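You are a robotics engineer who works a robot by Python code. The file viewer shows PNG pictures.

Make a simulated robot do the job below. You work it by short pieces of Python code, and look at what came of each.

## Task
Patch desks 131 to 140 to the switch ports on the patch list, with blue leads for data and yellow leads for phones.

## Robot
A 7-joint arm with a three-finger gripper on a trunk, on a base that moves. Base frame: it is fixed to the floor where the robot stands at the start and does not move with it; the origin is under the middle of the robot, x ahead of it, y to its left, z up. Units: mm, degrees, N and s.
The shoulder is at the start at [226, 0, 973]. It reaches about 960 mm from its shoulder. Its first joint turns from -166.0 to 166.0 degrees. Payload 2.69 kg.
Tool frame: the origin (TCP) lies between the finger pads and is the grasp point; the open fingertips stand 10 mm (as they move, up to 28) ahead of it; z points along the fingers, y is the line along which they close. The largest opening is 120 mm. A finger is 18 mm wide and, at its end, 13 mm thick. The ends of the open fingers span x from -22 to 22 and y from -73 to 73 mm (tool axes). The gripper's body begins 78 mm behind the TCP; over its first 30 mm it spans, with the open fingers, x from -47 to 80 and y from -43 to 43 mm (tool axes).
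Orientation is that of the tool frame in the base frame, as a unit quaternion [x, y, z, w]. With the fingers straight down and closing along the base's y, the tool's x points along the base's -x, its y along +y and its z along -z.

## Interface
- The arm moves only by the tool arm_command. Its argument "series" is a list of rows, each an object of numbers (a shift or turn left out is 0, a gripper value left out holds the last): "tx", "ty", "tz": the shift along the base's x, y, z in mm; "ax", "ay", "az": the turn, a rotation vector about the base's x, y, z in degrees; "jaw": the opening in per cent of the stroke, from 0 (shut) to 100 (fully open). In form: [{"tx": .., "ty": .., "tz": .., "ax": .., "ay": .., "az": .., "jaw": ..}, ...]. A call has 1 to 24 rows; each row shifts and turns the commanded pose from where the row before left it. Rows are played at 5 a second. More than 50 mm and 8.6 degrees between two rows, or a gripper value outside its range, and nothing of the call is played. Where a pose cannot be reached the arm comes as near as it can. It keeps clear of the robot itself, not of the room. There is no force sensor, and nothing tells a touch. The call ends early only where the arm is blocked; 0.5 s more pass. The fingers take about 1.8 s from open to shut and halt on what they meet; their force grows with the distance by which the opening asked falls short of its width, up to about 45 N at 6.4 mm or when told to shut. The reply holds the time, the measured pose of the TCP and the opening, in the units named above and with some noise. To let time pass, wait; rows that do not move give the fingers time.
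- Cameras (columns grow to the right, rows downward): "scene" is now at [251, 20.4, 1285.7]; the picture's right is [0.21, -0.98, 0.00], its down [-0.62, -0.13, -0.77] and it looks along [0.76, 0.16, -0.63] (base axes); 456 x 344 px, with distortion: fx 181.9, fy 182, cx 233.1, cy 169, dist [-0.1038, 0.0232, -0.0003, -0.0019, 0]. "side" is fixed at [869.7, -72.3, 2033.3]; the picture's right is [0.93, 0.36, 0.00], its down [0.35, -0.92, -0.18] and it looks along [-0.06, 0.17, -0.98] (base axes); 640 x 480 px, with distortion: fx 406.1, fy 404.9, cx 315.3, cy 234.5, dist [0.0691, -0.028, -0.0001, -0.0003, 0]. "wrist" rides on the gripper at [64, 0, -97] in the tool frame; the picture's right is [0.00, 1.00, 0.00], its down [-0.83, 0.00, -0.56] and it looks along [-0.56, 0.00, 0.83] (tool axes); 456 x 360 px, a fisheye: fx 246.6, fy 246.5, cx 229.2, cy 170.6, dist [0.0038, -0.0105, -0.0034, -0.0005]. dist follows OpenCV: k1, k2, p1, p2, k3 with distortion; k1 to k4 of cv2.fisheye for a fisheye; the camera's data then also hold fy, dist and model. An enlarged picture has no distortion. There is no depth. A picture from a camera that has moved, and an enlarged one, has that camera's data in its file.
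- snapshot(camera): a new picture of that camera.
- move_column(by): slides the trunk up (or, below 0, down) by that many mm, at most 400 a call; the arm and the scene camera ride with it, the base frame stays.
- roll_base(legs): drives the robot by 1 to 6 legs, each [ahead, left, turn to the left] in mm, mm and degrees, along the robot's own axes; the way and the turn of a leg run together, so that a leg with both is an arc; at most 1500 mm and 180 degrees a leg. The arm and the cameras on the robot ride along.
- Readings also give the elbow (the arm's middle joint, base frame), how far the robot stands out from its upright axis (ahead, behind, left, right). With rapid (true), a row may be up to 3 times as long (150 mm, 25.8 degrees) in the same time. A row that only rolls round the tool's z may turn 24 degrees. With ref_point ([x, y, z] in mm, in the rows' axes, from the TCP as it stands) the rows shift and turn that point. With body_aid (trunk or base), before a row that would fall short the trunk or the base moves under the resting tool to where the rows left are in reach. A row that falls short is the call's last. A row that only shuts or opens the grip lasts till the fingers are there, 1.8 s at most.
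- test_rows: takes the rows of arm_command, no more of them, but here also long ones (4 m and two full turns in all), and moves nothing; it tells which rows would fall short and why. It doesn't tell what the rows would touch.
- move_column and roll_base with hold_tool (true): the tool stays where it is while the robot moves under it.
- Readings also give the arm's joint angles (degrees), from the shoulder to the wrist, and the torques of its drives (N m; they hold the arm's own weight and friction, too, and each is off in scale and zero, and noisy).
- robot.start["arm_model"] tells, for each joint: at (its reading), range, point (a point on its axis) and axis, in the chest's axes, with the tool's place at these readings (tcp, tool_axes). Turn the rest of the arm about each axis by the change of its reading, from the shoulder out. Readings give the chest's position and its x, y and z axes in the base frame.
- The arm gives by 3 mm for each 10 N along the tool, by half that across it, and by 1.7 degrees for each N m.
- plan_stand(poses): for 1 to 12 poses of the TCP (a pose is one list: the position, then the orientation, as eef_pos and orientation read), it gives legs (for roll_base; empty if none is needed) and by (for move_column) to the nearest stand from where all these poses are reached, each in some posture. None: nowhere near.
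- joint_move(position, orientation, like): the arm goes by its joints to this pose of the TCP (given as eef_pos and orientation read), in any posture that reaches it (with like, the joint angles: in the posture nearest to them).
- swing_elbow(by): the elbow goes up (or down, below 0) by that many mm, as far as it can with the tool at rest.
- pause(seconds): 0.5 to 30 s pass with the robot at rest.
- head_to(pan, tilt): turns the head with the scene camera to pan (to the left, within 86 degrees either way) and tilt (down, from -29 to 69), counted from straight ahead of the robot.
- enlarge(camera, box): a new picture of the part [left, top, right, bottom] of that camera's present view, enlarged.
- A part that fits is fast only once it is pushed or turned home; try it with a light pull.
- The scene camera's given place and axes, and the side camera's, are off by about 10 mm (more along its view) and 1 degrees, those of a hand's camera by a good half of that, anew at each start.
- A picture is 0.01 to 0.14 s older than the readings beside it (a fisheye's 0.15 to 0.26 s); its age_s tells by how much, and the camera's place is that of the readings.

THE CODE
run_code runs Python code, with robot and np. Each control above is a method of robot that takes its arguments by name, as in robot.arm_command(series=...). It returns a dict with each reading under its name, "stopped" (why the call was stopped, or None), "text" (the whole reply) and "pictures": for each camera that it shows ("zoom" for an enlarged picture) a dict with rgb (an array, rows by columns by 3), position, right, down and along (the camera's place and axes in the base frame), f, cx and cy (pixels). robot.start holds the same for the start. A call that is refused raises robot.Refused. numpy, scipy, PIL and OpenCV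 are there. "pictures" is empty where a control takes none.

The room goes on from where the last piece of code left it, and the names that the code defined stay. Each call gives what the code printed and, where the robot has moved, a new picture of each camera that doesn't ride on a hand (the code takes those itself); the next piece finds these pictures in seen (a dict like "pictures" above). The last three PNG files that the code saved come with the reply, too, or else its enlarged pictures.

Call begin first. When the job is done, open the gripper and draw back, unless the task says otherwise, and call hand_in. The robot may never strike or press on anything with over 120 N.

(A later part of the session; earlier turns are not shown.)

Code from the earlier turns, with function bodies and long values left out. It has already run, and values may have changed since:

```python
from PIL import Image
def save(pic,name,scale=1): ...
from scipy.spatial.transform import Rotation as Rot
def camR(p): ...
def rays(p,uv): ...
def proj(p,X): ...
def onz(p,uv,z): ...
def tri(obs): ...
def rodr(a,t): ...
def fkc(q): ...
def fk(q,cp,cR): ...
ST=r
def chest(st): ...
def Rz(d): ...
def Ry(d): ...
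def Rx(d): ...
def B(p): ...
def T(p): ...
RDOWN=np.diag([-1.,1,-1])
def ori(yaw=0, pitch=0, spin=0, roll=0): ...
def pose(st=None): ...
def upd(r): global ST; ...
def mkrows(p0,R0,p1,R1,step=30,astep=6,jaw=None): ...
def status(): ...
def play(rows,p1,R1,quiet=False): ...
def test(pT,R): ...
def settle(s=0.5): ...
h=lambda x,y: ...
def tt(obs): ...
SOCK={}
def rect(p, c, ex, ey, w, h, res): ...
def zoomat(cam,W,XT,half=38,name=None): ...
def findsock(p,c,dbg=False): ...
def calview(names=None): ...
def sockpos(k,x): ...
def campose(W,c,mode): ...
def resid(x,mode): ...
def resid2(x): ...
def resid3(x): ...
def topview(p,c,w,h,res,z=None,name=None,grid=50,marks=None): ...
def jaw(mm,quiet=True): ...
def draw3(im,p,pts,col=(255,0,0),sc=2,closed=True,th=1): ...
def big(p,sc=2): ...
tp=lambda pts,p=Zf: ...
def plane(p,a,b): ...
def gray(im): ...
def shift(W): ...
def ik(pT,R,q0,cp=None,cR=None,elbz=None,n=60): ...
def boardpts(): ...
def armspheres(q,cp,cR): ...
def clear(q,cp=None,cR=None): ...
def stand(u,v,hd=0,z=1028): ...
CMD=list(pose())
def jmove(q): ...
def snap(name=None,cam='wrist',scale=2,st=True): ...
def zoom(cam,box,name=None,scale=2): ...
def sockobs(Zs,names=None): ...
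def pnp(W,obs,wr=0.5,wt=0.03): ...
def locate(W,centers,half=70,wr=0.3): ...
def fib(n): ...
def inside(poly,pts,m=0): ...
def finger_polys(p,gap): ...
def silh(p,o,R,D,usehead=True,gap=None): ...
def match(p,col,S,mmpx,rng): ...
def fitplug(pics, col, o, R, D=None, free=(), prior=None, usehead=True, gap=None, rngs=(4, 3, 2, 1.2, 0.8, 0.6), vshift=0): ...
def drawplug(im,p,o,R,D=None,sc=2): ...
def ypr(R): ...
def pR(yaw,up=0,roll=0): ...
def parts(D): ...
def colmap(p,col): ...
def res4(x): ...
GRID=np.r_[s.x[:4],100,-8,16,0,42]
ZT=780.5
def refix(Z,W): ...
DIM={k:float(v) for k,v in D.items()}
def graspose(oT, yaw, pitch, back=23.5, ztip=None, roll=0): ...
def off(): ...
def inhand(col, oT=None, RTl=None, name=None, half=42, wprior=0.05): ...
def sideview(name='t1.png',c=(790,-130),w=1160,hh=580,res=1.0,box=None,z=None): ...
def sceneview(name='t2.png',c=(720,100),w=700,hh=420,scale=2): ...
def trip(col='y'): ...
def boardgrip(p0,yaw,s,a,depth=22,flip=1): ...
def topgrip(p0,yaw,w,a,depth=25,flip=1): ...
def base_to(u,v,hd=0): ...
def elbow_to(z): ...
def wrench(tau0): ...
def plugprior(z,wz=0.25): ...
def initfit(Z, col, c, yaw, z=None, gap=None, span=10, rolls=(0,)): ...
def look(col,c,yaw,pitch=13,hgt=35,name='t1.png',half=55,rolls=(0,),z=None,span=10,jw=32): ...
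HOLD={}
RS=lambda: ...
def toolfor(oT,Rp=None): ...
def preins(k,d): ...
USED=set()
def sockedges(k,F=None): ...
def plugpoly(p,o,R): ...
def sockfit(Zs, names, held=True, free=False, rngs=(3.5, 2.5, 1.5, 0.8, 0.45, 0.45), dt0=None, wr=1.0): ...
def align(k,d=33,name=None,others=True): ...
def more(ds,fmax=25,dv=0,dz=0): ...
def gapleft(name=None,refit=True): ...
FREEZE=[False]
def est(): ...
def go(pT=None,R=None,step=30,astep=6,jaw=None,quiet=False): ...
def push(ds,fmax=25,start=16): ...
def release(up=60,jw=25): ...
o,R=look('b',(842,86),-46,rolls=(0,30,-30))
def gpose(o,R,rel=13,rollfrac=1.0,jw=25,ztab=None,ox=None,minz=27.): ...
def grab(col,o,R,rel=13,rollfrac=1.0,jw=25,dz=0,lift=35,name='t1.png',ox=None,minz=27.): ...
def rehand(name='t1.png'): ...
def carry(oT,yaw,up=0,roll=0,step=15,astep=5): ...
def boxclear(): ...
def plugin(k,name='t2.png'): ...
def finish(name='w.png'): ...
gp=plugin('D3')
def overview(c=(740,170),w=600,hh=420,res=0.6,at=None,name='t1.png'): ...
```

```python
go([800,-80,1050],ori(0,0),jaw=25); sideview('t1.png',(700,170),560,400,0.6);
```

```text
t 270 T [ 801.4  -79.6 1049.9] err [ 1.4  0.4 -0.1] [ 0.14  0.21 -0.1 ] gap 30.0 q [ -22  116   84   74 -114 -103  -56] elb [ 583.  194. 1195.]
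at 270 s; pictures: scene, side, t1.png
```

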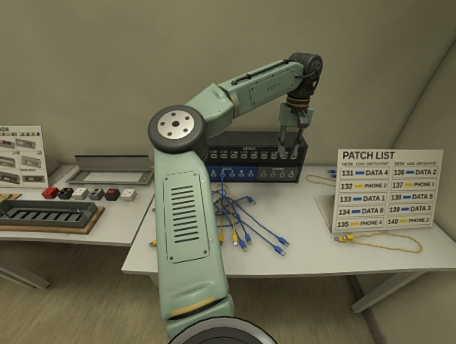

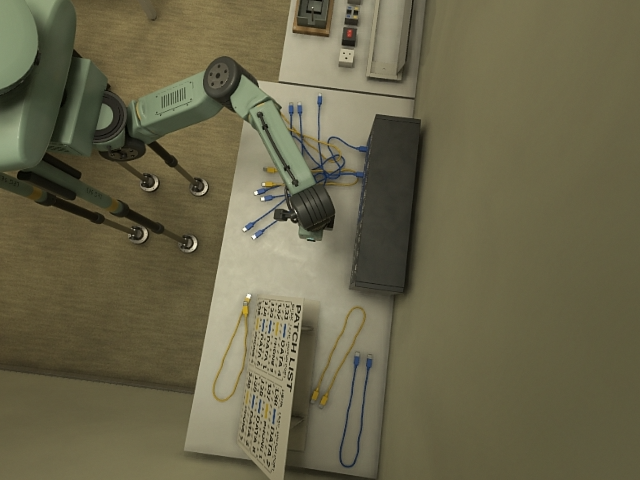

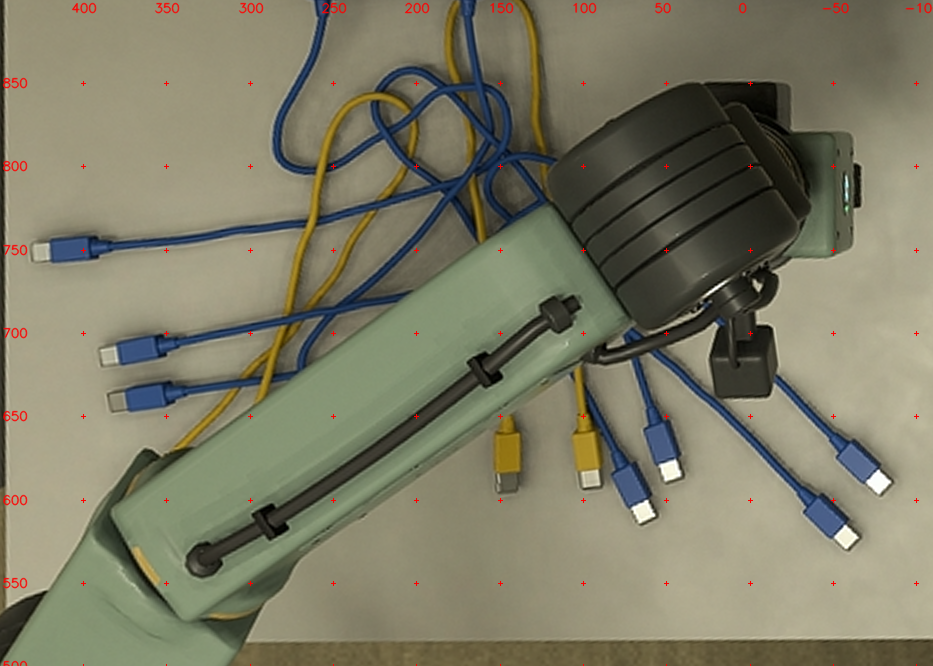

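```python
QL=np.array([-55,105,88,95,-95,-85,-40.])
def chk(g,Rg,q7=None,st=None,ezs=(1100,1160)):
    for ez in ezs:
        q0=QL.copy(); q0[6]=q7 if q7 is not None else ST['joint angles'][6]
        a=stand(*st,z=1038) if st else chest(ST); q,e,m=ik(g,Rg,q0,*a,elbz=ez); print(st,ez,q.round().astype(int),'err %.1f margin %.0f'%(e,m),clear(q,*a))
g,Rg=graspose([575,333,786],152,13)
for st in ((45,100),(45,220),(45,300)): chk(g,Rg,150,st)
g,Rg=graspose(SOCK['P2'],0,13,ztip=820)
for st in ((45,220),(45,300)): chk(g,Rg,-60,st)
```

```text
(45, 100) 1100 [-87 100  95 119 -97 -93 176] err 0.0 margin -4 {'board': 504, 'rack': 217, 'table': 65, 'wall': 367}
(45, 100) 1160 [ -85  111  102  119 -104  -83  178] err 0.0 margin -6 {'board': 504, 'rack': 217, 'table': 65, 'wall': 367}
(45, 220) 1100 [ -74  100   94  127 -101  -92  157] err 0.0 margin 15 {'board': 504, 'rack': 217, 'table': 65, 'wall': 367}
(45, 220) 1160 [ -73  111  100  127 -106  -82  159] err 0.0 margin 13 {'board': 504, 'rack': 217, 'table': 65, 'wall': 367}
(45, 300) 1100 [ -63  100   94  128 -103  -91  144] err 0.0 margin 19 {'board': 504, 'rack': 217, 'table': 65, 'wall': 367}
(45, 300) 1160 [ -62  111  100  128 -109  -81  147] err 0.0 margin 13 {'board': 504, 'rack': 217, 'table': 65, 'wall': 367}
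(45, 220) 1100 [ -4 101 101  63 -93 -79 -59] err 0.0 margin 23 {'board': 139, 'rack': -3, 'table': 104, 'wall': 147}
(45, 220) 1160 [   1  113  123   63 -115  -66  -56] err 0.0 margin 11 {'board': 139, 'rack': -3, 'table': 104, 'wall': 147}
(45, 300) 1100 [  11  102  109   46 -101  -78  -56] err 0.0 margin 22 {'board': 139, 'rack': -3, 'table': 104, 'wall': 147}
(45, 300) 1160 [  24  115  155   46 -147  -63  -46] err 0.0 margin -8 {'board': 139, 'rack': -3, 'table': 104, 'wall': 147}
at 270 s; pictures: none, as the robot has not moved
```

```python
go([720,60,1000],ori(-60,5),quiet=True); base_to(45,220)
go([640,270,950],ori(-150,5)); go([620,300,900],ori(-205,8))
o,R=look('y',(585,327),-208,rolls=(0,30,-30),span=18,hgt=45,half=65)
```

```text
base [ 45.4  219.84] -0.3999999999999986
t 275 T [722.39 175.17 999.9 ] err [0. 0. 0.] [0. 0. 0.] gap 30.0 q [ -52  103   68  107 -109 -101    0] elb [ 515.  474. 1123.]
t 279 T [640.57 269.96 951.2 ] err [ 0.57 -0.04  1.2 ] [-0.12  0.03 -0.08] gap 30.0 q [ -72  103   72  120 -116  -98   97] elb [ 414.  540. 1123.]
t 281 T [622.2  300.25 901.2 ] err [2.2  0.25 1.2 ] [-0.24  0.04  0.08] gap 30.0 q [ -74  101   78  125 -109 -100  152] elb [ 404.  549. 1103.]
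t 282 T [600.84 319.54 857.9 ] err [ 0.1   0.91 -0.13] [-0.05 -0.27 -0.  ] gap 31.8 q [ -76   98   85  127 -105 -101  156] elb [ 398.  557. 1087.]
plug [578.42 333.77 784.13] [153.15  -1.44  -4.38] (147, 0.037)
at 282 s; pictures: scene, side, t1.png
```

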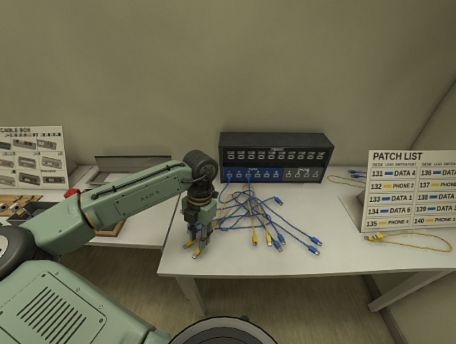

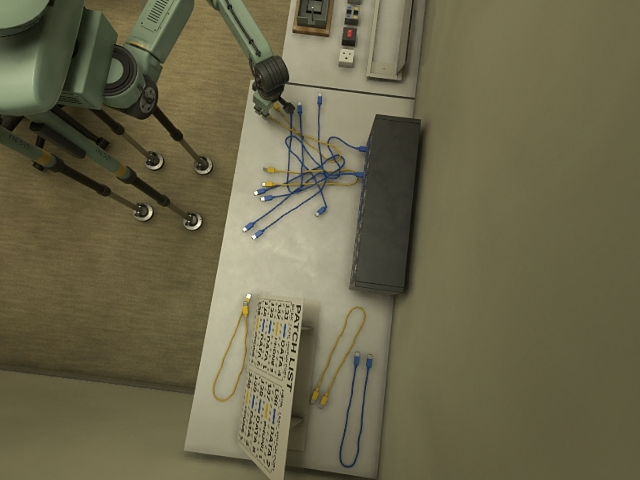

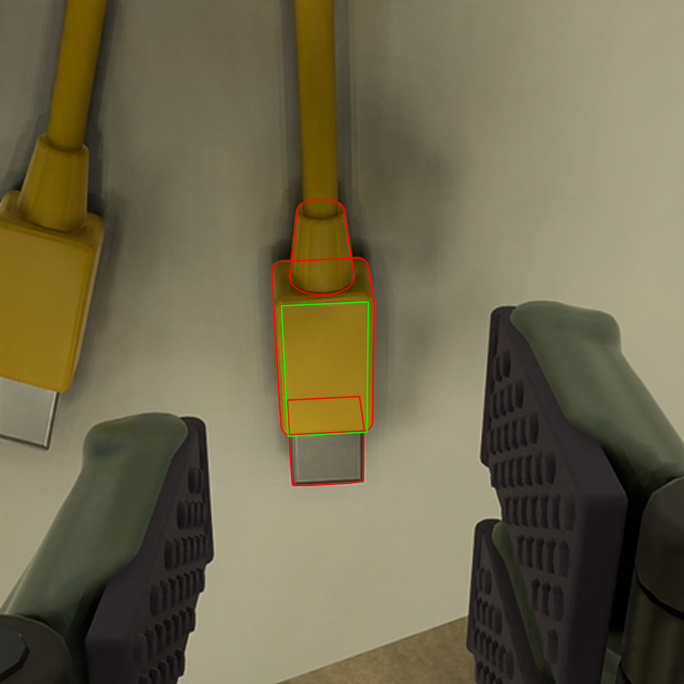

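```python
grab('y',o,R,rel=13.5,rollfrac=0,lift=45)
carry([630,280,890],-200); carry([650,180,910],-160); carry([720,70,900],-115); carry([800,0,880],-65); carry([860,-50,860],-20); status()
Z=sceneview('t2.png',(760,130),600,360,1.8)
```

```text
low -2.9 grip [-22.89   0.6   32.  ]
down force [-0.1  1.6 -2.8] gap 14.7
inhand [-25.27   0.39  33.45] world ypr [152.13   8.6   -2.7 ] (115, 0.074) gap 14.7
rel [-0.69  3.68 -2.74]
t 299 T [832.66 -42.67 891.3 ] err [-0.86  0.03  0.76] [-0.01 -0.17 -0.11] gap 14.7 q [ -12  108   98   76 -105  -86  -43] elb [ 617.  256. 1134.]
at 299 s; pictures: scene, side, t1.png, t2.png
```

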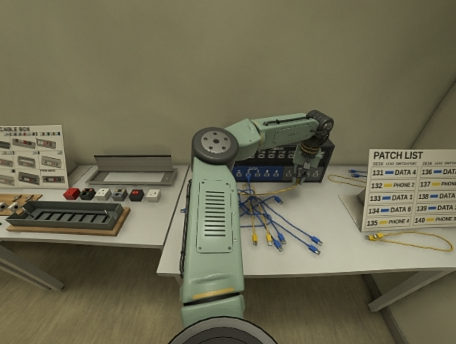

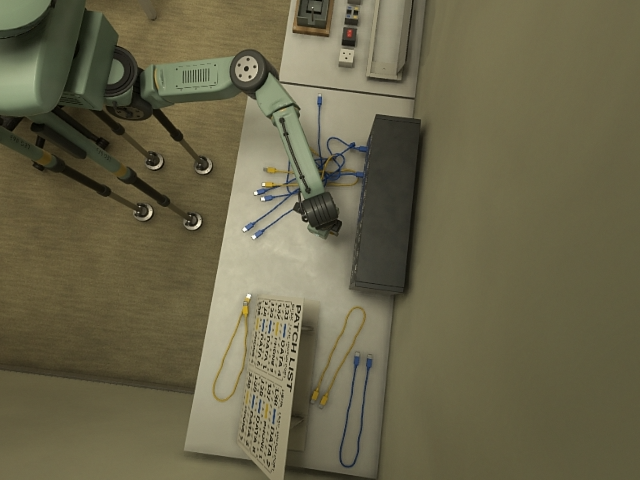

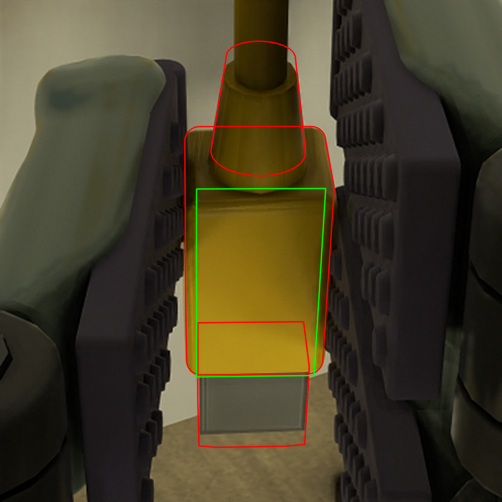

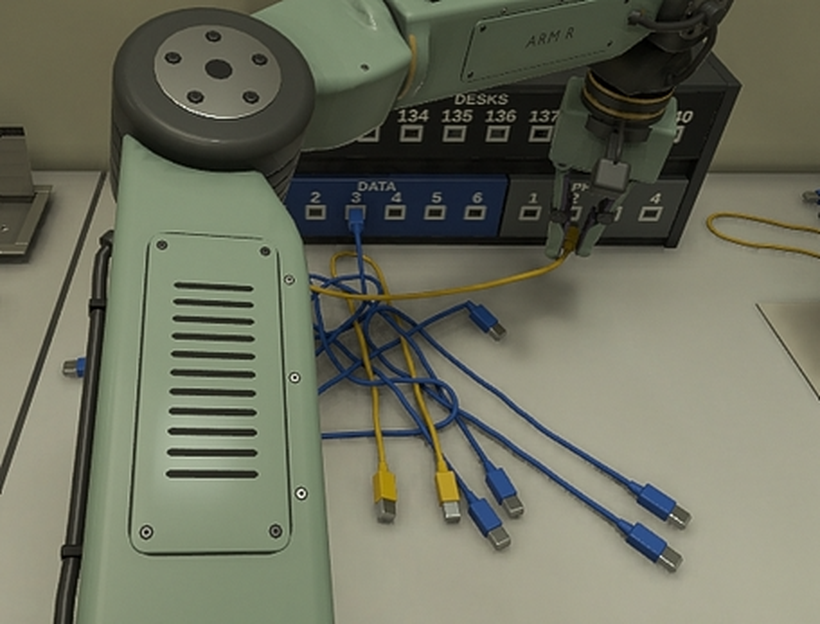

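```python
def score(Z,col,o,R,gap):
    S,mm=silh(Z,o,R,DIM,True,gap); n=sum(len(s[1]) for s in S); good=0
    for s,(k,a,b,t,q,nn) in [(s,m) for s in S for m in match(Z,col,[s],mm,0.6)]:
        Ps=parts(DIM)[k]
        if len(a):
            uv=proj(Z,o+(Ps[a]*(1-t[:,None])+Ps[b]*t[:,None])@R.T); e=((uv-q)*nn).sum(1)*mm; good+=np.exp(-(e/0.15)**2).sum()
    return good/max(n,1)
def inhand(col,oT,RTl,name=None,half=44,wprior=0.06):
    W=snap(); o0=W['tcp']+W['tR']@oT; R0=W['tR']@RTl
    Z=zoom('wrist',[185,108,273,200]); gap=ST['finger_gap']+1; res=[]
    for dx,dz in ((0,0),(-1.5,1),(1.5,-1),(0,2.0),(-2.5,-1)):
        oi=o0+W['tR']@[dx,0,dz]
        o,R,_,q,_=fitplug([Z],col,oi,R0,gap=gap,prior=lambda o,R:np.r_[(o-o0)*wprior,Rot.from_matrix(R@R0.T).as_rotvec(degrees=True)*0.02],rngs=(2.5,1.5,1.0,0.6,0.5))
        res.append((score(Z,col,o,R,gap),o,R,q))
        if res[-1][0]>0.8: break
    res.sort(key=lambda a:-a[0]); sc,o,R,q=res[0]
    ot=(o-W['tcp'])@W['tR']; Rt=W['tR'].T@R
    print('inhand',ot,'score',[round(a[0],2) for a in res],q,'gap',ST['finger_gap'])
    return ot,Rt,W,Z
HOLD['o']=np.array([-22.9,0.6,32.5]); HOLD['R']=RDOWN.T@Ry(13.5)
go(T(CMD[0])+[-25,0,0],quiet=True); rehand()
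```

```text
inhand [-24.49   0.18  32.45] score [np.float64(0.79), np.float64(0.79), np.float64(0.79), np.float64(0.79), np.float64(0.78)] (126, 0.053) gap 14.7
rel [-1.63  8.66 -0.85]
at 301 s; pictures: scene, side, t1.png
```

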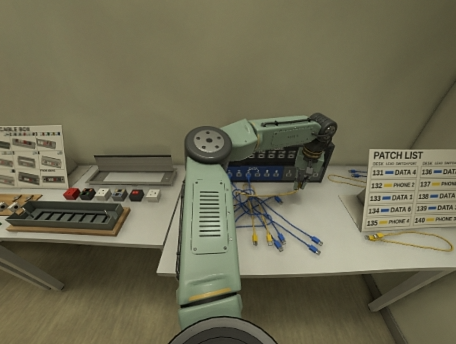

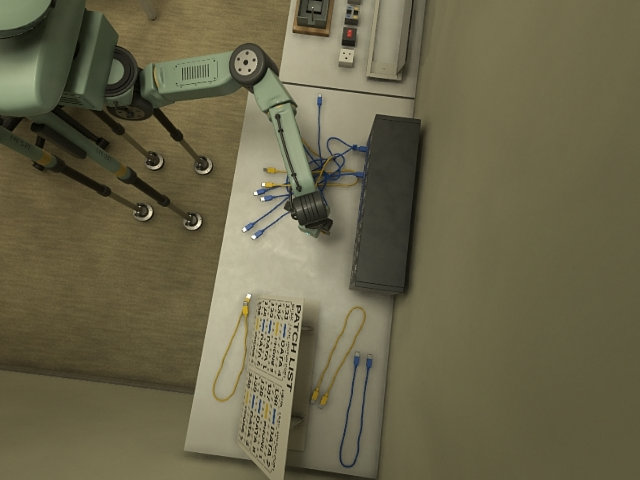

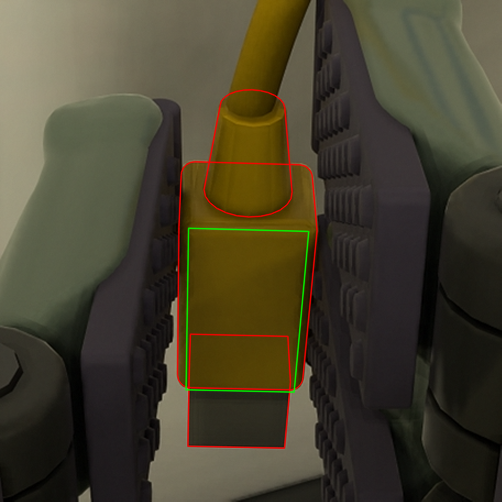

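```python
def align(k,d=33,name=None,others=True):
    g,Rg=preins(k,d); go(g-off(),Rg,step=8,quiet=True); W=snap()
    Z1=zoom('wrist',[180,112,276,222]); o=W['tcp']+W['tR']@HOLD['o']; R=W['tR']@HOLD['R']
    o2,R2,_,q,_=fitplug([Z1],HOLD['col'],o,R,gap=ST['finger_gap']+1,prior=lambda a,b:np.r_[(a-o)*0.25,Rot.from_matrix(b@R.T).as_rotvec(degrees=True)*0.03],rngs=(2,1.2,0.8,0.6))
    print('plug in hand moved',T(o2-o),ypr(R2)-ypr(R),q)
    Zs=[Z1]; names=[k]
    if others:
        row=[n for n in SOCK if (n[0]=='1')==(k[0]=='1') and 70<abs(SOCK[n][1]-SOCK[k][1])<150]
        r_=[n for n in row if SOCK[n][1]<SOCK[k][1] and n not in USED]; l_=[n for n in row if SOCK[n][1]>SOCK[k][1] and n not in USED]
        if r_: Zs.append(zoom('wrist',[10,140,150,240])); names+=r_
        elif l_: Zs.append(zoom('wrist',[310,140,450,240])); names+=l_
    res=sockfit(Zs,names); x=res[0]; print('cam corr',T(x[:3]),T(x[3:6]),res[1:])
    dR=Rot.from_rotvec(x[3:6],degrees=True).as_matrix(); c=np.array(W['position'])
    HOLD['o']=(o2-W['tcp'])@W['tR']; HOLD['R']=W['tR'].T@R2
    po=c+x[:3]+dR@(o2-c); pR_=dR@R2
    tilt=float(np.clip((boxclear()[0]+1.0)/2.1,0,3.5)) if k[0]!='1' else 0.
    print('plug vs socket',T(po)-SOCK[k],'ypr',ypr(pR_)-[GRID[3],0,0],'tilt %.1f'%tilt)
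    if name: Image.fromarray(drawplug(big(Z1,1.1),Z1,o2,R2,sc=1.1)).save(name)
    Rc=RS()@Ry(-tilt)@pR_.T; Rn=Rc@CMD[1]; pn=B(SOCK[k]-[0,0,0.1*tilt])+Rc@(CMD[0]-po)
    HOLD['home']=(T(pn),Rn); HOLD['k']=k
    return np.abs(T(x[:3])).max()<4 and np.abs(T(o2-o)).max()<1.5 and k in res[1]
def more(ds,fmax=25,dv=0,dz=0):
    p,Rn=HOLD['home']; ax=Rz(GRID[3])@[1,0,0]; out=[]
    for d in ds:
        go(p+ax*d+[0,dv,dz],step=2,quiet=True); settle(); F=wrench(HOLD['t0']); out.append('%g:%s'%(d,F.round(0).astype(int)))
        if F[0]>fmax or np.linalg.norm(F)>fmax*1.3: break
    print('F',' '.join(out),'gap',ST['finger_gap']); return F
def plugin(k,name='t2.png'):
    print('box/finger beyond face',boxclear())
    g,Rg=preins(k,35); go(g-off()+[0,0,12],Rg,step=15,astep=5,quiet=True); print(clear(ST['joint angles']))
    if not align(k,name='t3.png'): print('CHECK'); return 99
    F=push([-11,-8,-4,-1,1.5,3.5],fmax=17); gp=gapleft(name)
    return gp
gp=plugin('P2')
if gp<0.6: finish()
```

```text
box/finger beyond face (np.float64(5.6), np.float64(-3.3))
{'board': 131, 'rack': 26, 'table': 121, 'wall': 176}
plug in hand moved [ 0.07 -0.02 -0.1 ] [-0.08  0.18  0.01] (92, 0.051)
cam corr [ 2.99 -0.2   0.62] [-0.13  0.03  0.17] ({'P2': 68, 'P4': 64}, 0.058)
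plug vs socket [-29.78  -0.46   0.2 ] ypr [-0.08  0.13  0.1 ] tilt 3.3
F -11:[ 1  1 -1] -8:[ 3  1 -1] -4:[5 2 0] -1:[10  0 -2] 1.5:[ 8  1 -1] 3.5:[11  1 -1] gap 14.7
gap left 0.3 slip [ 0.2  0.  -0.1] [ 0.1  0.6 -0.1]
F 0:[ 2  2 -1] -2:[-3  4 -1] gap 14.7
gap left 0.5 slip [0. 0. 0.] [0. 0. 0.]
P2 done
at 319 s; pictures: scene, side, t3.png, t2.png
```

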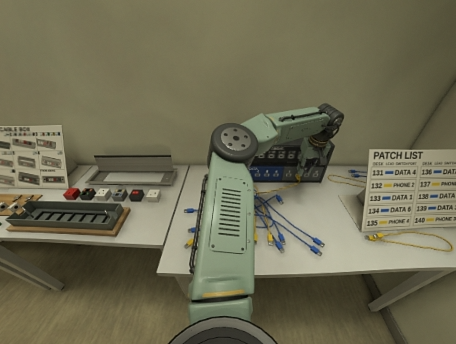

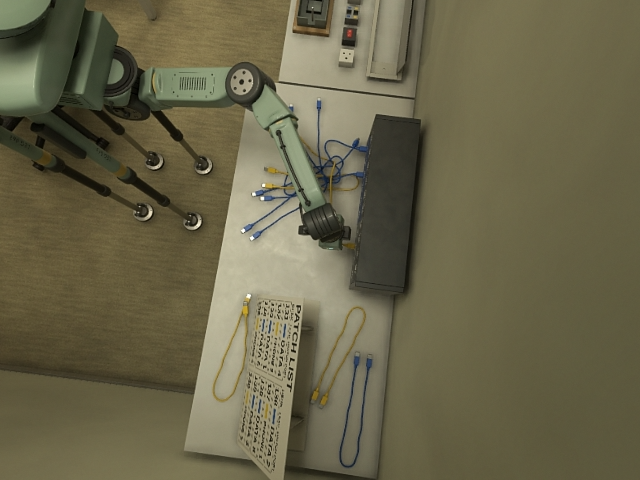

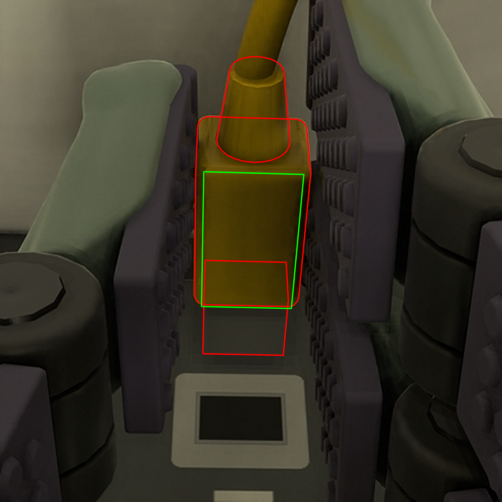

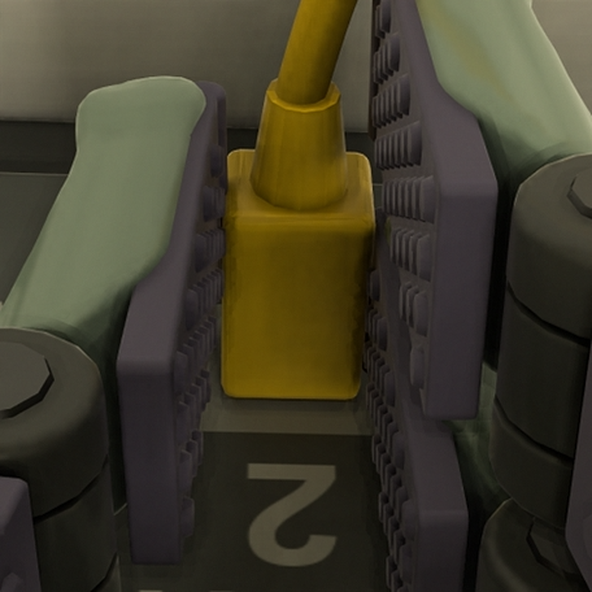

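```python
go([830,0,980],quiet=True); W=overview(at=[765,170,1010])
```

```text
at 323 s; pictures: scene, side, t1.png
```

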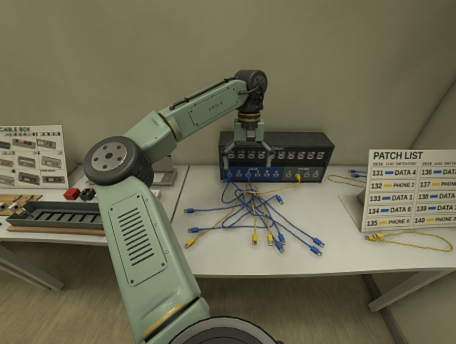

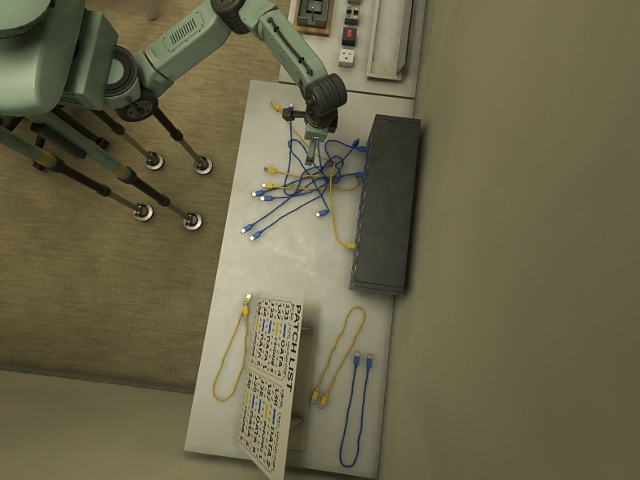

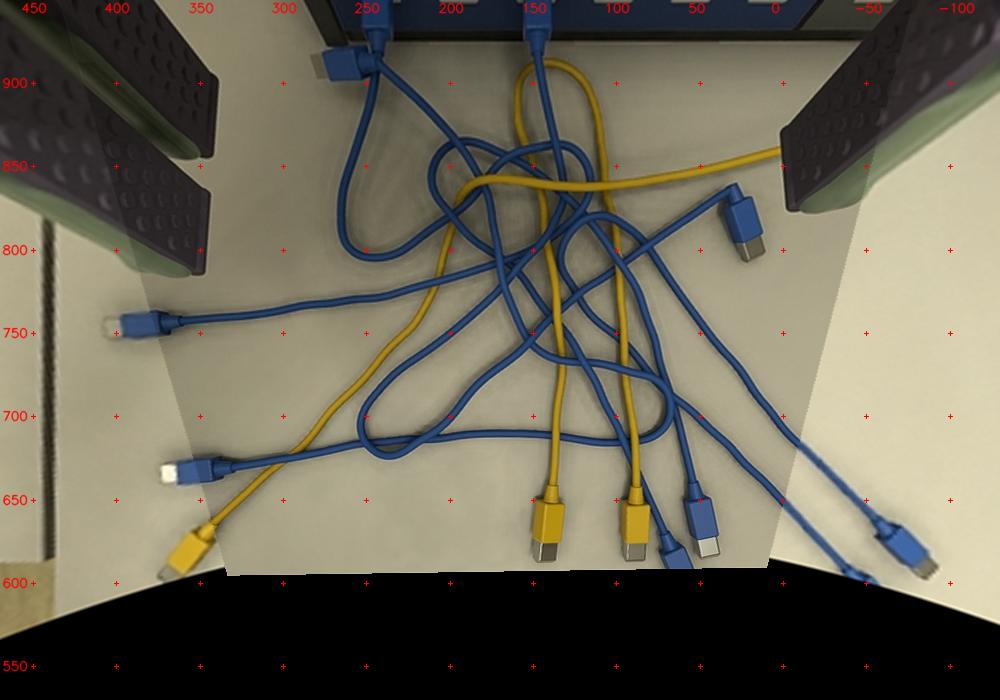

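```python
go([850,240,900],ori(0,13),jaw=70); W=snap('w.png')
Z=zoomat('wrist',W,[895,250,810],50)
```

```text
t 324 T [849.82 240.7  900.5 ] err [-0.18  0.7   0.5 ] [-0.19  0.19 -0.16] gap 83.5 q [-51  99  84  96 -91 -86 -46] elb [ 523.  471. 1092.]
at 325 s; pictures: scene, side, w.png
```

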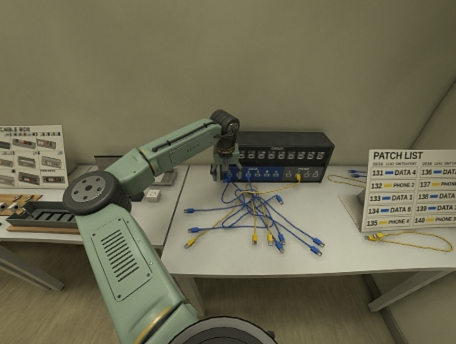

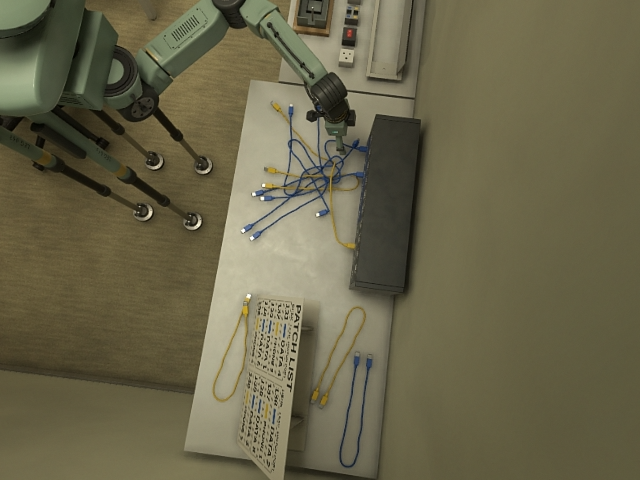

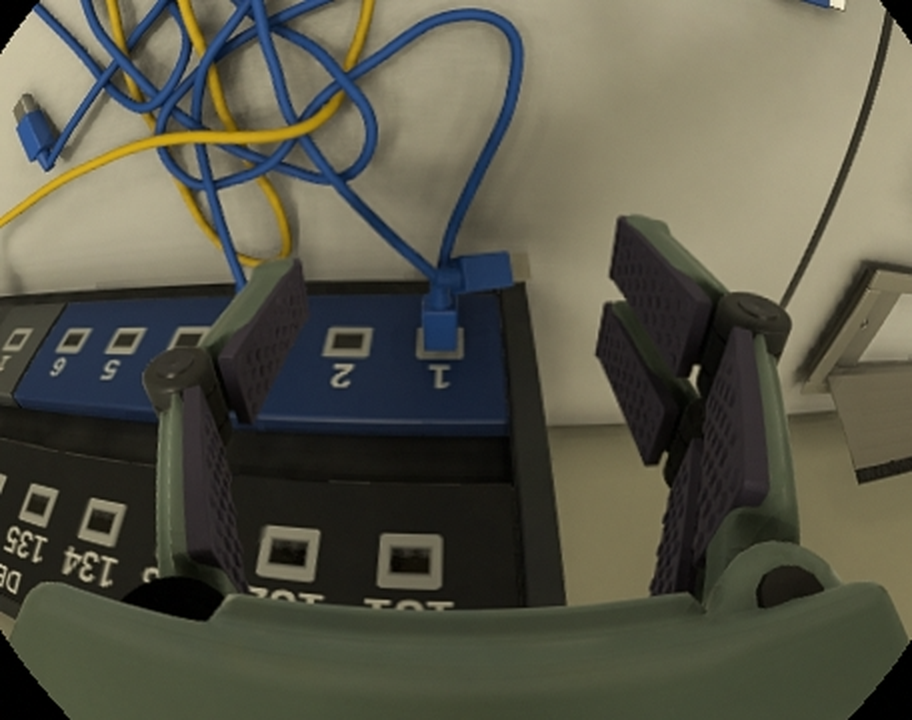

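```python
Wa=W; Za=zoom('wrist',[205,105,275,175],'t1.png',1.2)
go([850,275,895],ori(55,5),jaw=70); Wb=snap('w.png'); print(clear(ST['joint angles']))
Zb=zoomat('wrist',Wb,[893,258,820],40); save(Zb,'t2.png',1.2)
```

```text
t 327 T [850.01 275.68 895.6 ] err [0.01 0.68 0.6 ] [-0.27 -0.09  0.09] gap 83.5 q [-48 101  88  86 -96 -93 -94] elb [ 536.  458. 1103.]
{'board': 438, 'rack': 35, 'table': 150, 'wall': 185}
at 328 s; pictures: scene, side, t1.png, w.png, t2.png
```

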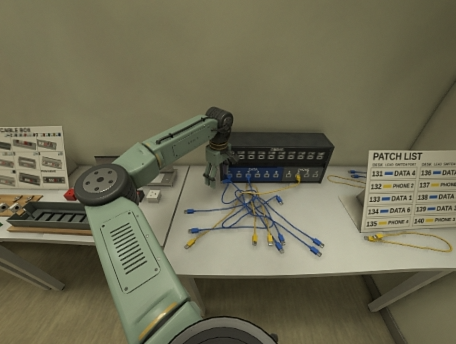

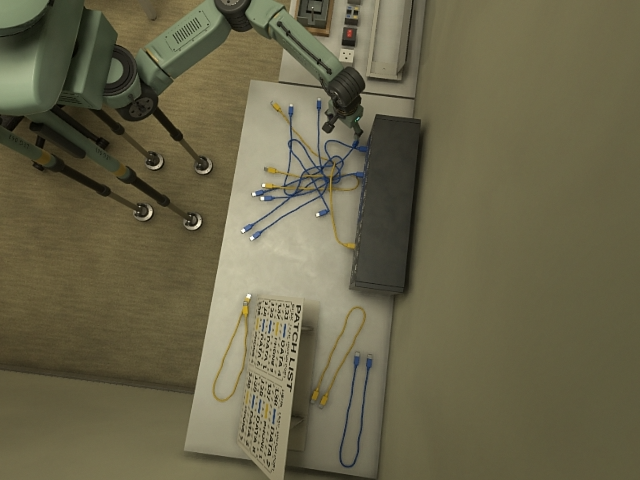

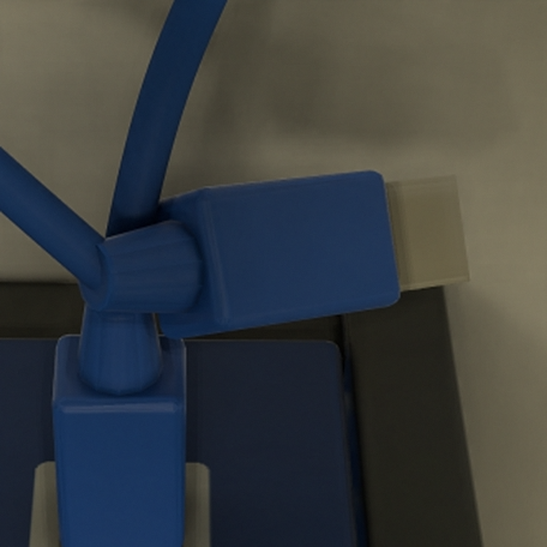

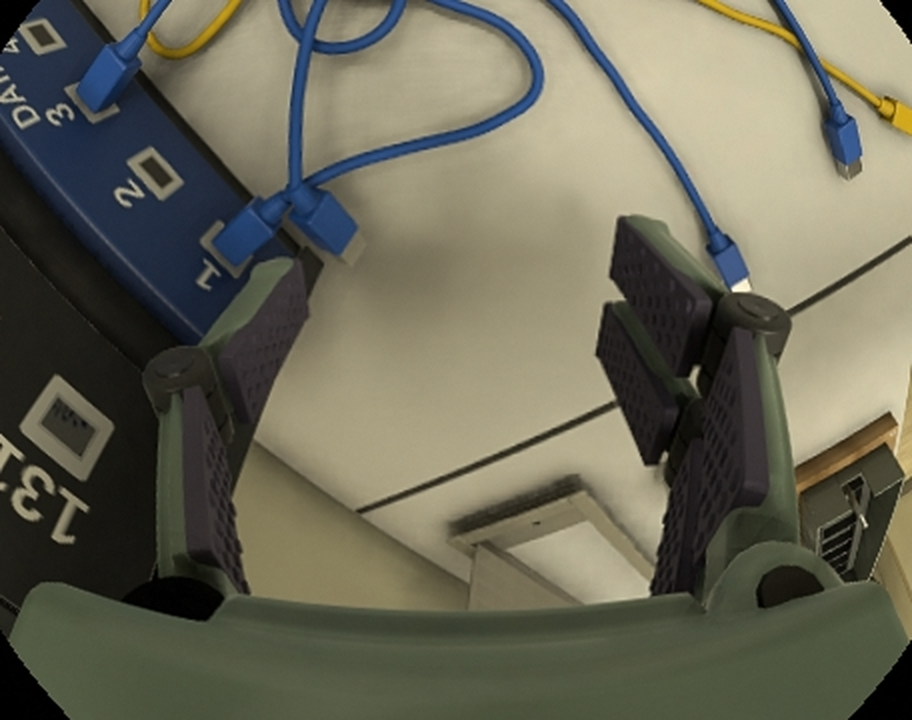

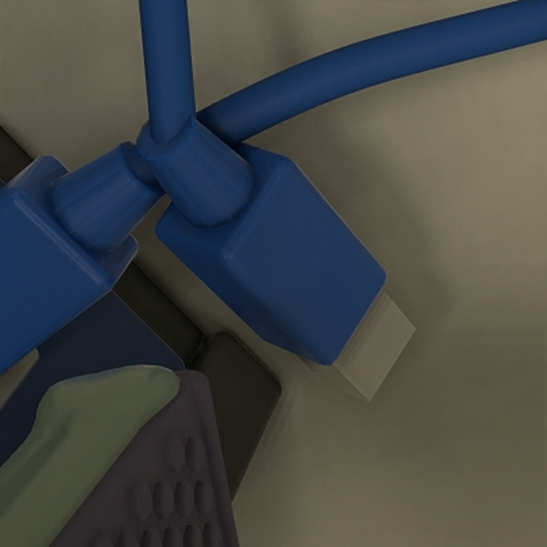

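```python
def clickpose(views):
    # views: [(pic,scale,[rearL,rearR,frontR,frontL])] top-face corners
    M=np.array([[-22.8,6.3,5.8],[-22.8,-6.3,5.8],[-0.8,-6.3,5.8],[-0.8,6.3,5.8]])
    X=np.array([tri([(p,np.array(c[i])/s) for p,s,c in views])[0] for i in range(4)])
    R=Rot.align_vectors(X-X.mean(0),M-M.mean(0))[0].as_matrix(); return X.mean(0)-R@M.mean(0),R
o,R=clickpose([(Za,1.2,[(203,193),(224,328),(397,300),(378,174)]),(Zb,1.2,[(294,168),(227,256),(333,362),(383,277)])]); print(T(o),ypr(R))
o,R,_,q,sh=fitplug([Za,Zb],'b',o,R,vshift=0.15,rngs=(1.5,1,0.7,0.5)); o=o+sh[1]; print(T(o),ypr(R),q,sh)
Image.fromarray(np.hstack([drawplug(big(Za,1.1),Za,o-sh[1],R,sc=1.1),drawplug(big(Zb,1.1),Zb,o,R,sc=1.1)])).save('t1.png')
g,Rg,ot=gpose(o,R,13,1.0,24); print(g,T(Rg.T),ot); chk(g,Rg)
```

```text
[890.95 260.47 824.95] [ 72.71 -27.16 -62.12]
[892.01 261.   819.02] [ 74.65 -29.31 -49.24] (236, 0.059) [[ 0.    0.    0.  ]
 [-1.43 -0.25  0.3 ]]
[872.14 246.9  845.77] [[-0.08 -0.93  0.35]
 [-0.73 -0.18 -0.66]
 [ 0.68 -0.31 -0.66]] [-24.08   0.6   27.  ]
None 1100 [ -68  102  103  114  -66  -31 -158] err 0.0 margin 14 {'board': 441, 'rack': 62, 'table': 73, 'wall': 212}
None 1160 [ -64  113  111  114  -63  -21 -169] err 0.1 margin 3 {'board': 441, 'rack': 62, 'table': 73, 'wall': 212}
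at 328 s; pictures: t1.png
```

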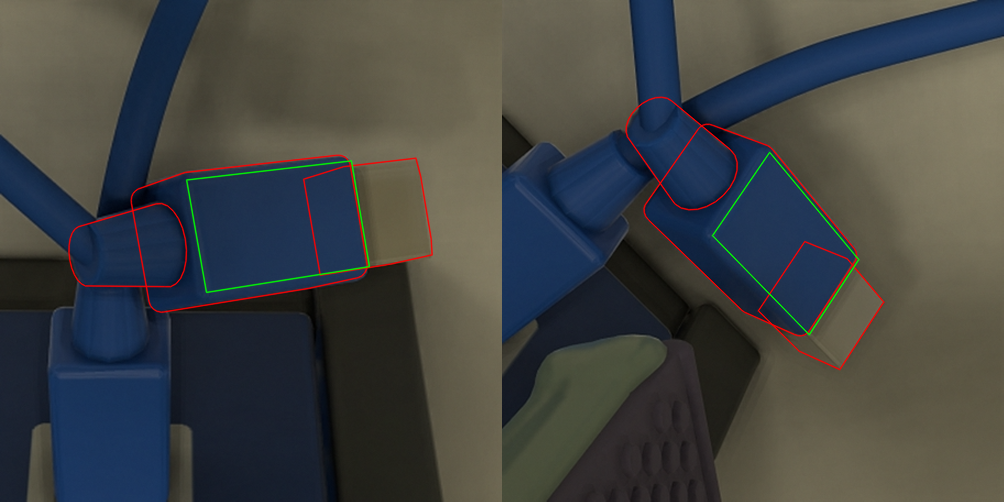

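```python
def curve3(pa,ca,pb,cb):
    cb=np.array(cb,float); t=np.linspace(0,len(cb)-1,200); cbd=np.c_[np.interp(t,range(len(cb)),cb[:,0]),np.interp(t,range(len(cb)),cb[:,1])]; out=[]
    for a in ca:
        r=[tri([(pa,a),(pb,b)]) for b in cbd]; out.append(min(r,key=lambda x:x[1][0])[0])
    return np.array(out)
X=curve3(Za,np.array([(133,225),(150,140),(175,60),(198,5)])/1.2,Zb,np.array([(150,165),(205,128),(290,80),(400,45),(545,15)])/1.2)
print(T(X)); print((X-B(g))@Rg)
print('D1 plug',(B(SOCK['D1']+np.array([[-34,0,0],[-23,7,6],[-23,-7,6],[0,7,6]]))-B(g))@Rg)
```

```text
[[891.45 236.29 818.79]
 [885.94 238.02 811.04]
 [887.   240.69 793.62]
 [888.18 243.47 779.66]]
[[ -1.04   5.73  34.34]
 [ -4.92  14.53  35.21]
 [-13.58  24.78  46.69]
 [-21.13  32.63  55.93]]
D1 plug [[  3.31  -1.5   31.3 ]
 [ -2.01 -14.76  32.65]
 [ 11.06 -12.17  36.95]
 [ -3.85 -31.5   48.32]]
at 328 s; pictures: none, as the robot has not moved
```

```python
hh=lambda L:np.array(L)/2-0.25
X=curve3(Wa,hh([(430,273),(410,255),(390,237),(365,212),(340,186)]),Wb,hh([(297,200),(296,150),(298,100),(303,50),(316,0)])); print(T(X))
X2=curve3(Wa,hh([(325,178),(350,176),(368,150)]),Wb,hh([(285,5),(295,30),(320,46),(355,46),(385,28),(400,0)])); print(T(X2))
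```

```text
[[880.57 231.46 837.52]
 [876.12 223.93 832.41]
 [870.8  216.57 828.42]
 [864.27 206.73 820.97]
 [856.71 196.54 813.52]]
[[818.95 211.11 881.37]
 [852.69 200.87 813.3 ]
 [847.84 206.17 800.29]]
at 328 s; pictures: none, as the robot has not moved
```

```python
gc=np.array([864.5,207.5,816+28])-off()
go(gc+[-5,0,45],ori(55,0),jaw=17/1.2); print(clear(ST['joint angles'])); W=snap(); Z=zoom('wrist',[150,60,310,220],'t1.png',1.3)
go(gc+[0,0,12],step=12,quiet=True); go(gc,step=6,quiet=True); print(jaw(0))
go(gc+[-10,5,22],step=6,quiet=True); W=snap(); Z=zoom('wrist',[150,60,310,220],'t2.png',1.3)
```

```text
t 329 T [860.28 205.59 889.3 ] err [ 0.2 -1.3  0.8] [0.07 0.15 0.04] gap 16.2 q [ -39  100   88   80 -100  -94  -96] elb [ 567.  417. 1092.]
{'board': 375, 'rack': 19, 'table': 144, 'wall': 168}
3.6
at 334 s; pictures: scene, side, t1.png, t2.png
```

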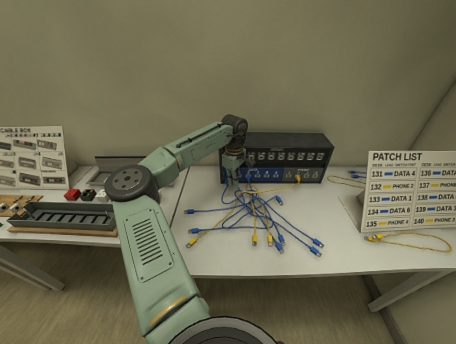

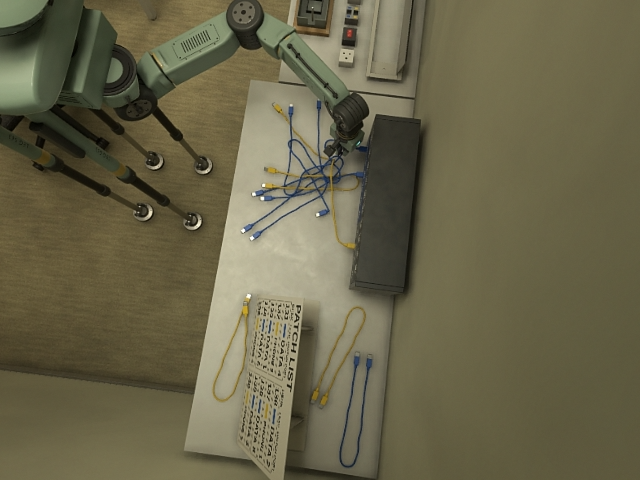

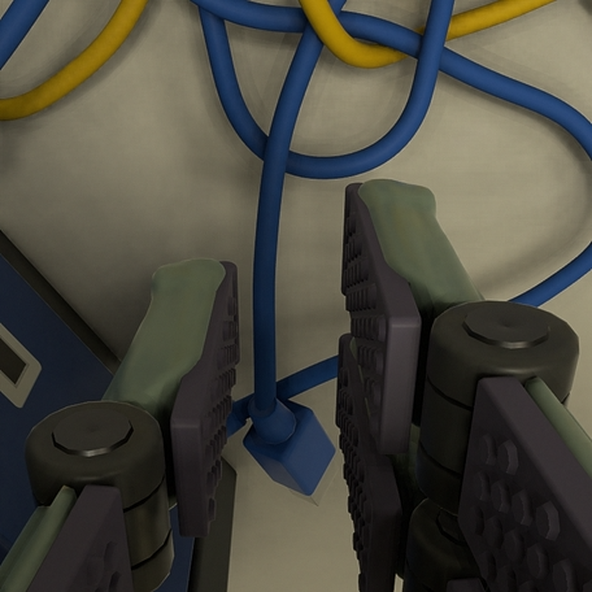

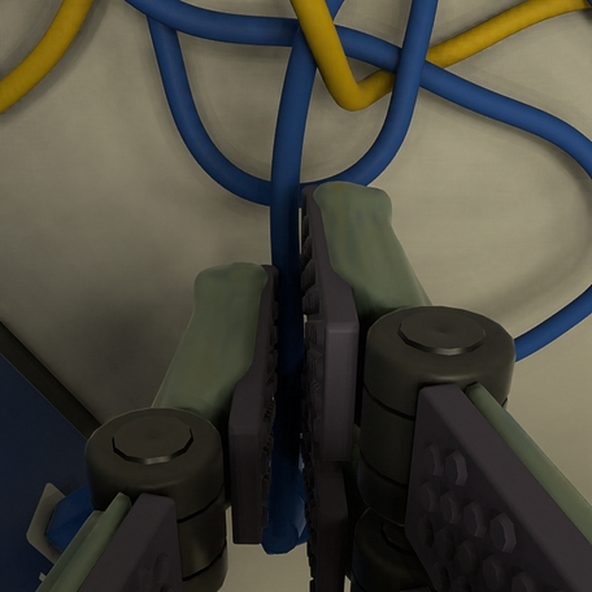

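```python
go([838,250,862],ori(80,-10),step=8,astep=4,quiet=True); go([835,282,845],ori(85,-18),step=8,quiet=True); print(clear(ST['joint angles']))
Z=sceneview('t1.png',(820,250),260,220,1.5)
go([835,272,822],step=4,quiet=True); jaw(16); go([830,272,880],ori(85,0),step=10,jaw=50,quiet=True); W=snap('w.png'); topview(W,[830,290],200,160,0.35,name='t2.png',grid=20);
```

```text
{'board': 475, 'rack': 49, 'table': 97, 'wall': 189}
at 342 s; pictures: scene, side, t1.png, w.png, t2.png
```

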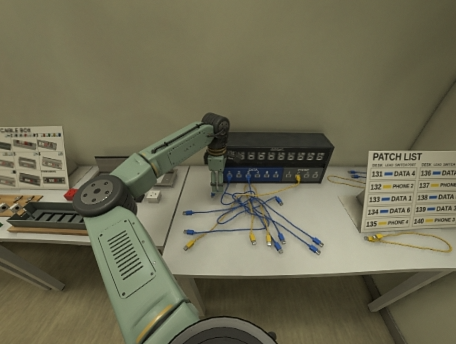

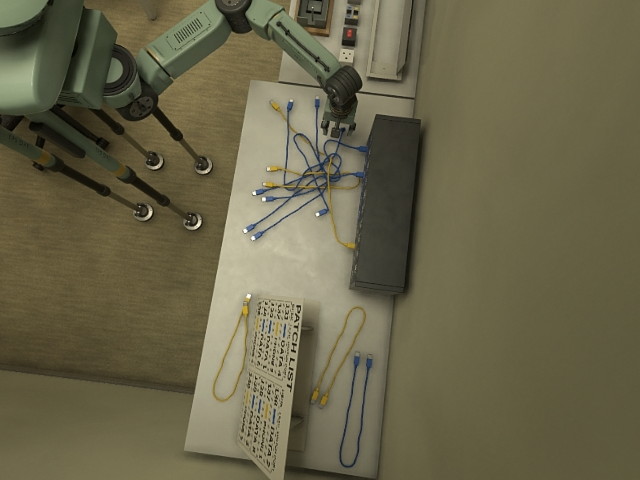

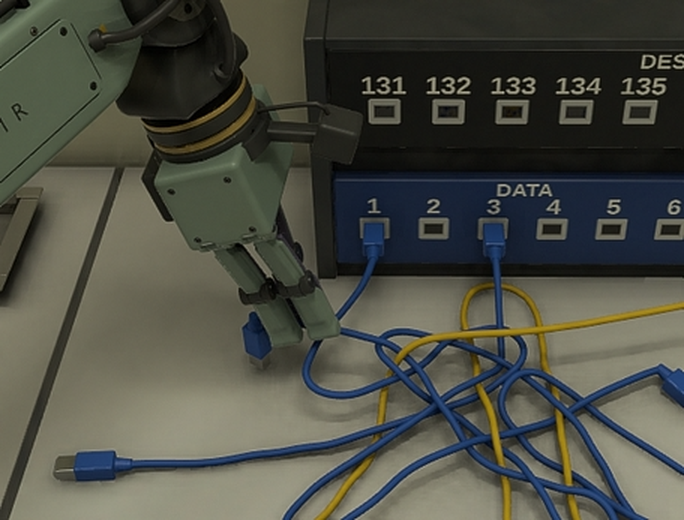

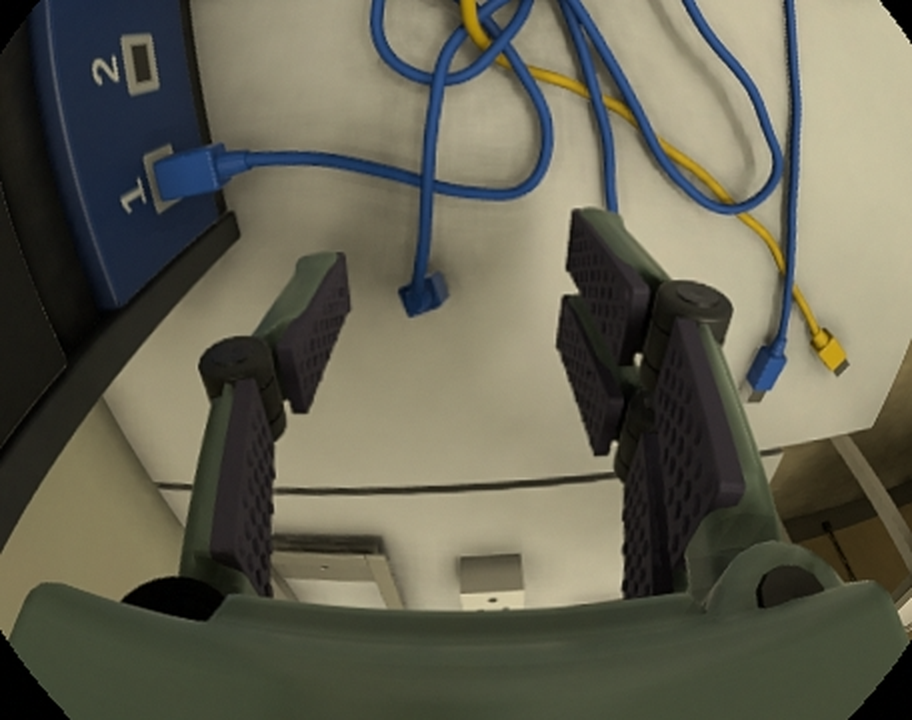

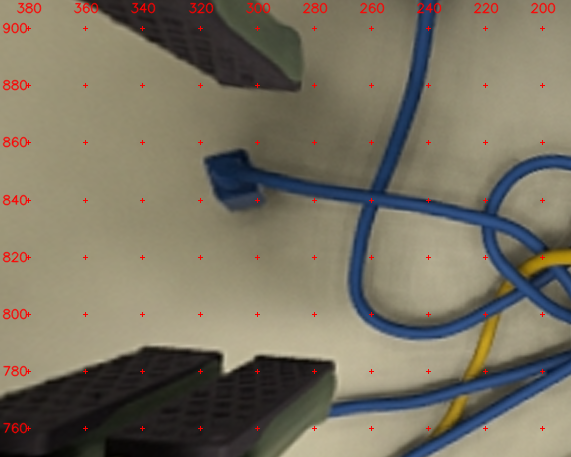

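```python
Wa=W; Za=zoom('wrist',[182,118,242,178],'t1.png',1.1)
go([838,305,875],ori(25,15),jaw=50,quiet=True); Wb=snap(); Zb=zoomat('wrist',Wb,[843,295,803],40); save(Zb,'t2.png',1.1); print(clear(ST['joint angles']))
```

```text
{'board': 487, 'rack': 63, 'table': 128, 'wall': 210}
at 345 s; pictures: scene, side, t1.png, t2.png
```

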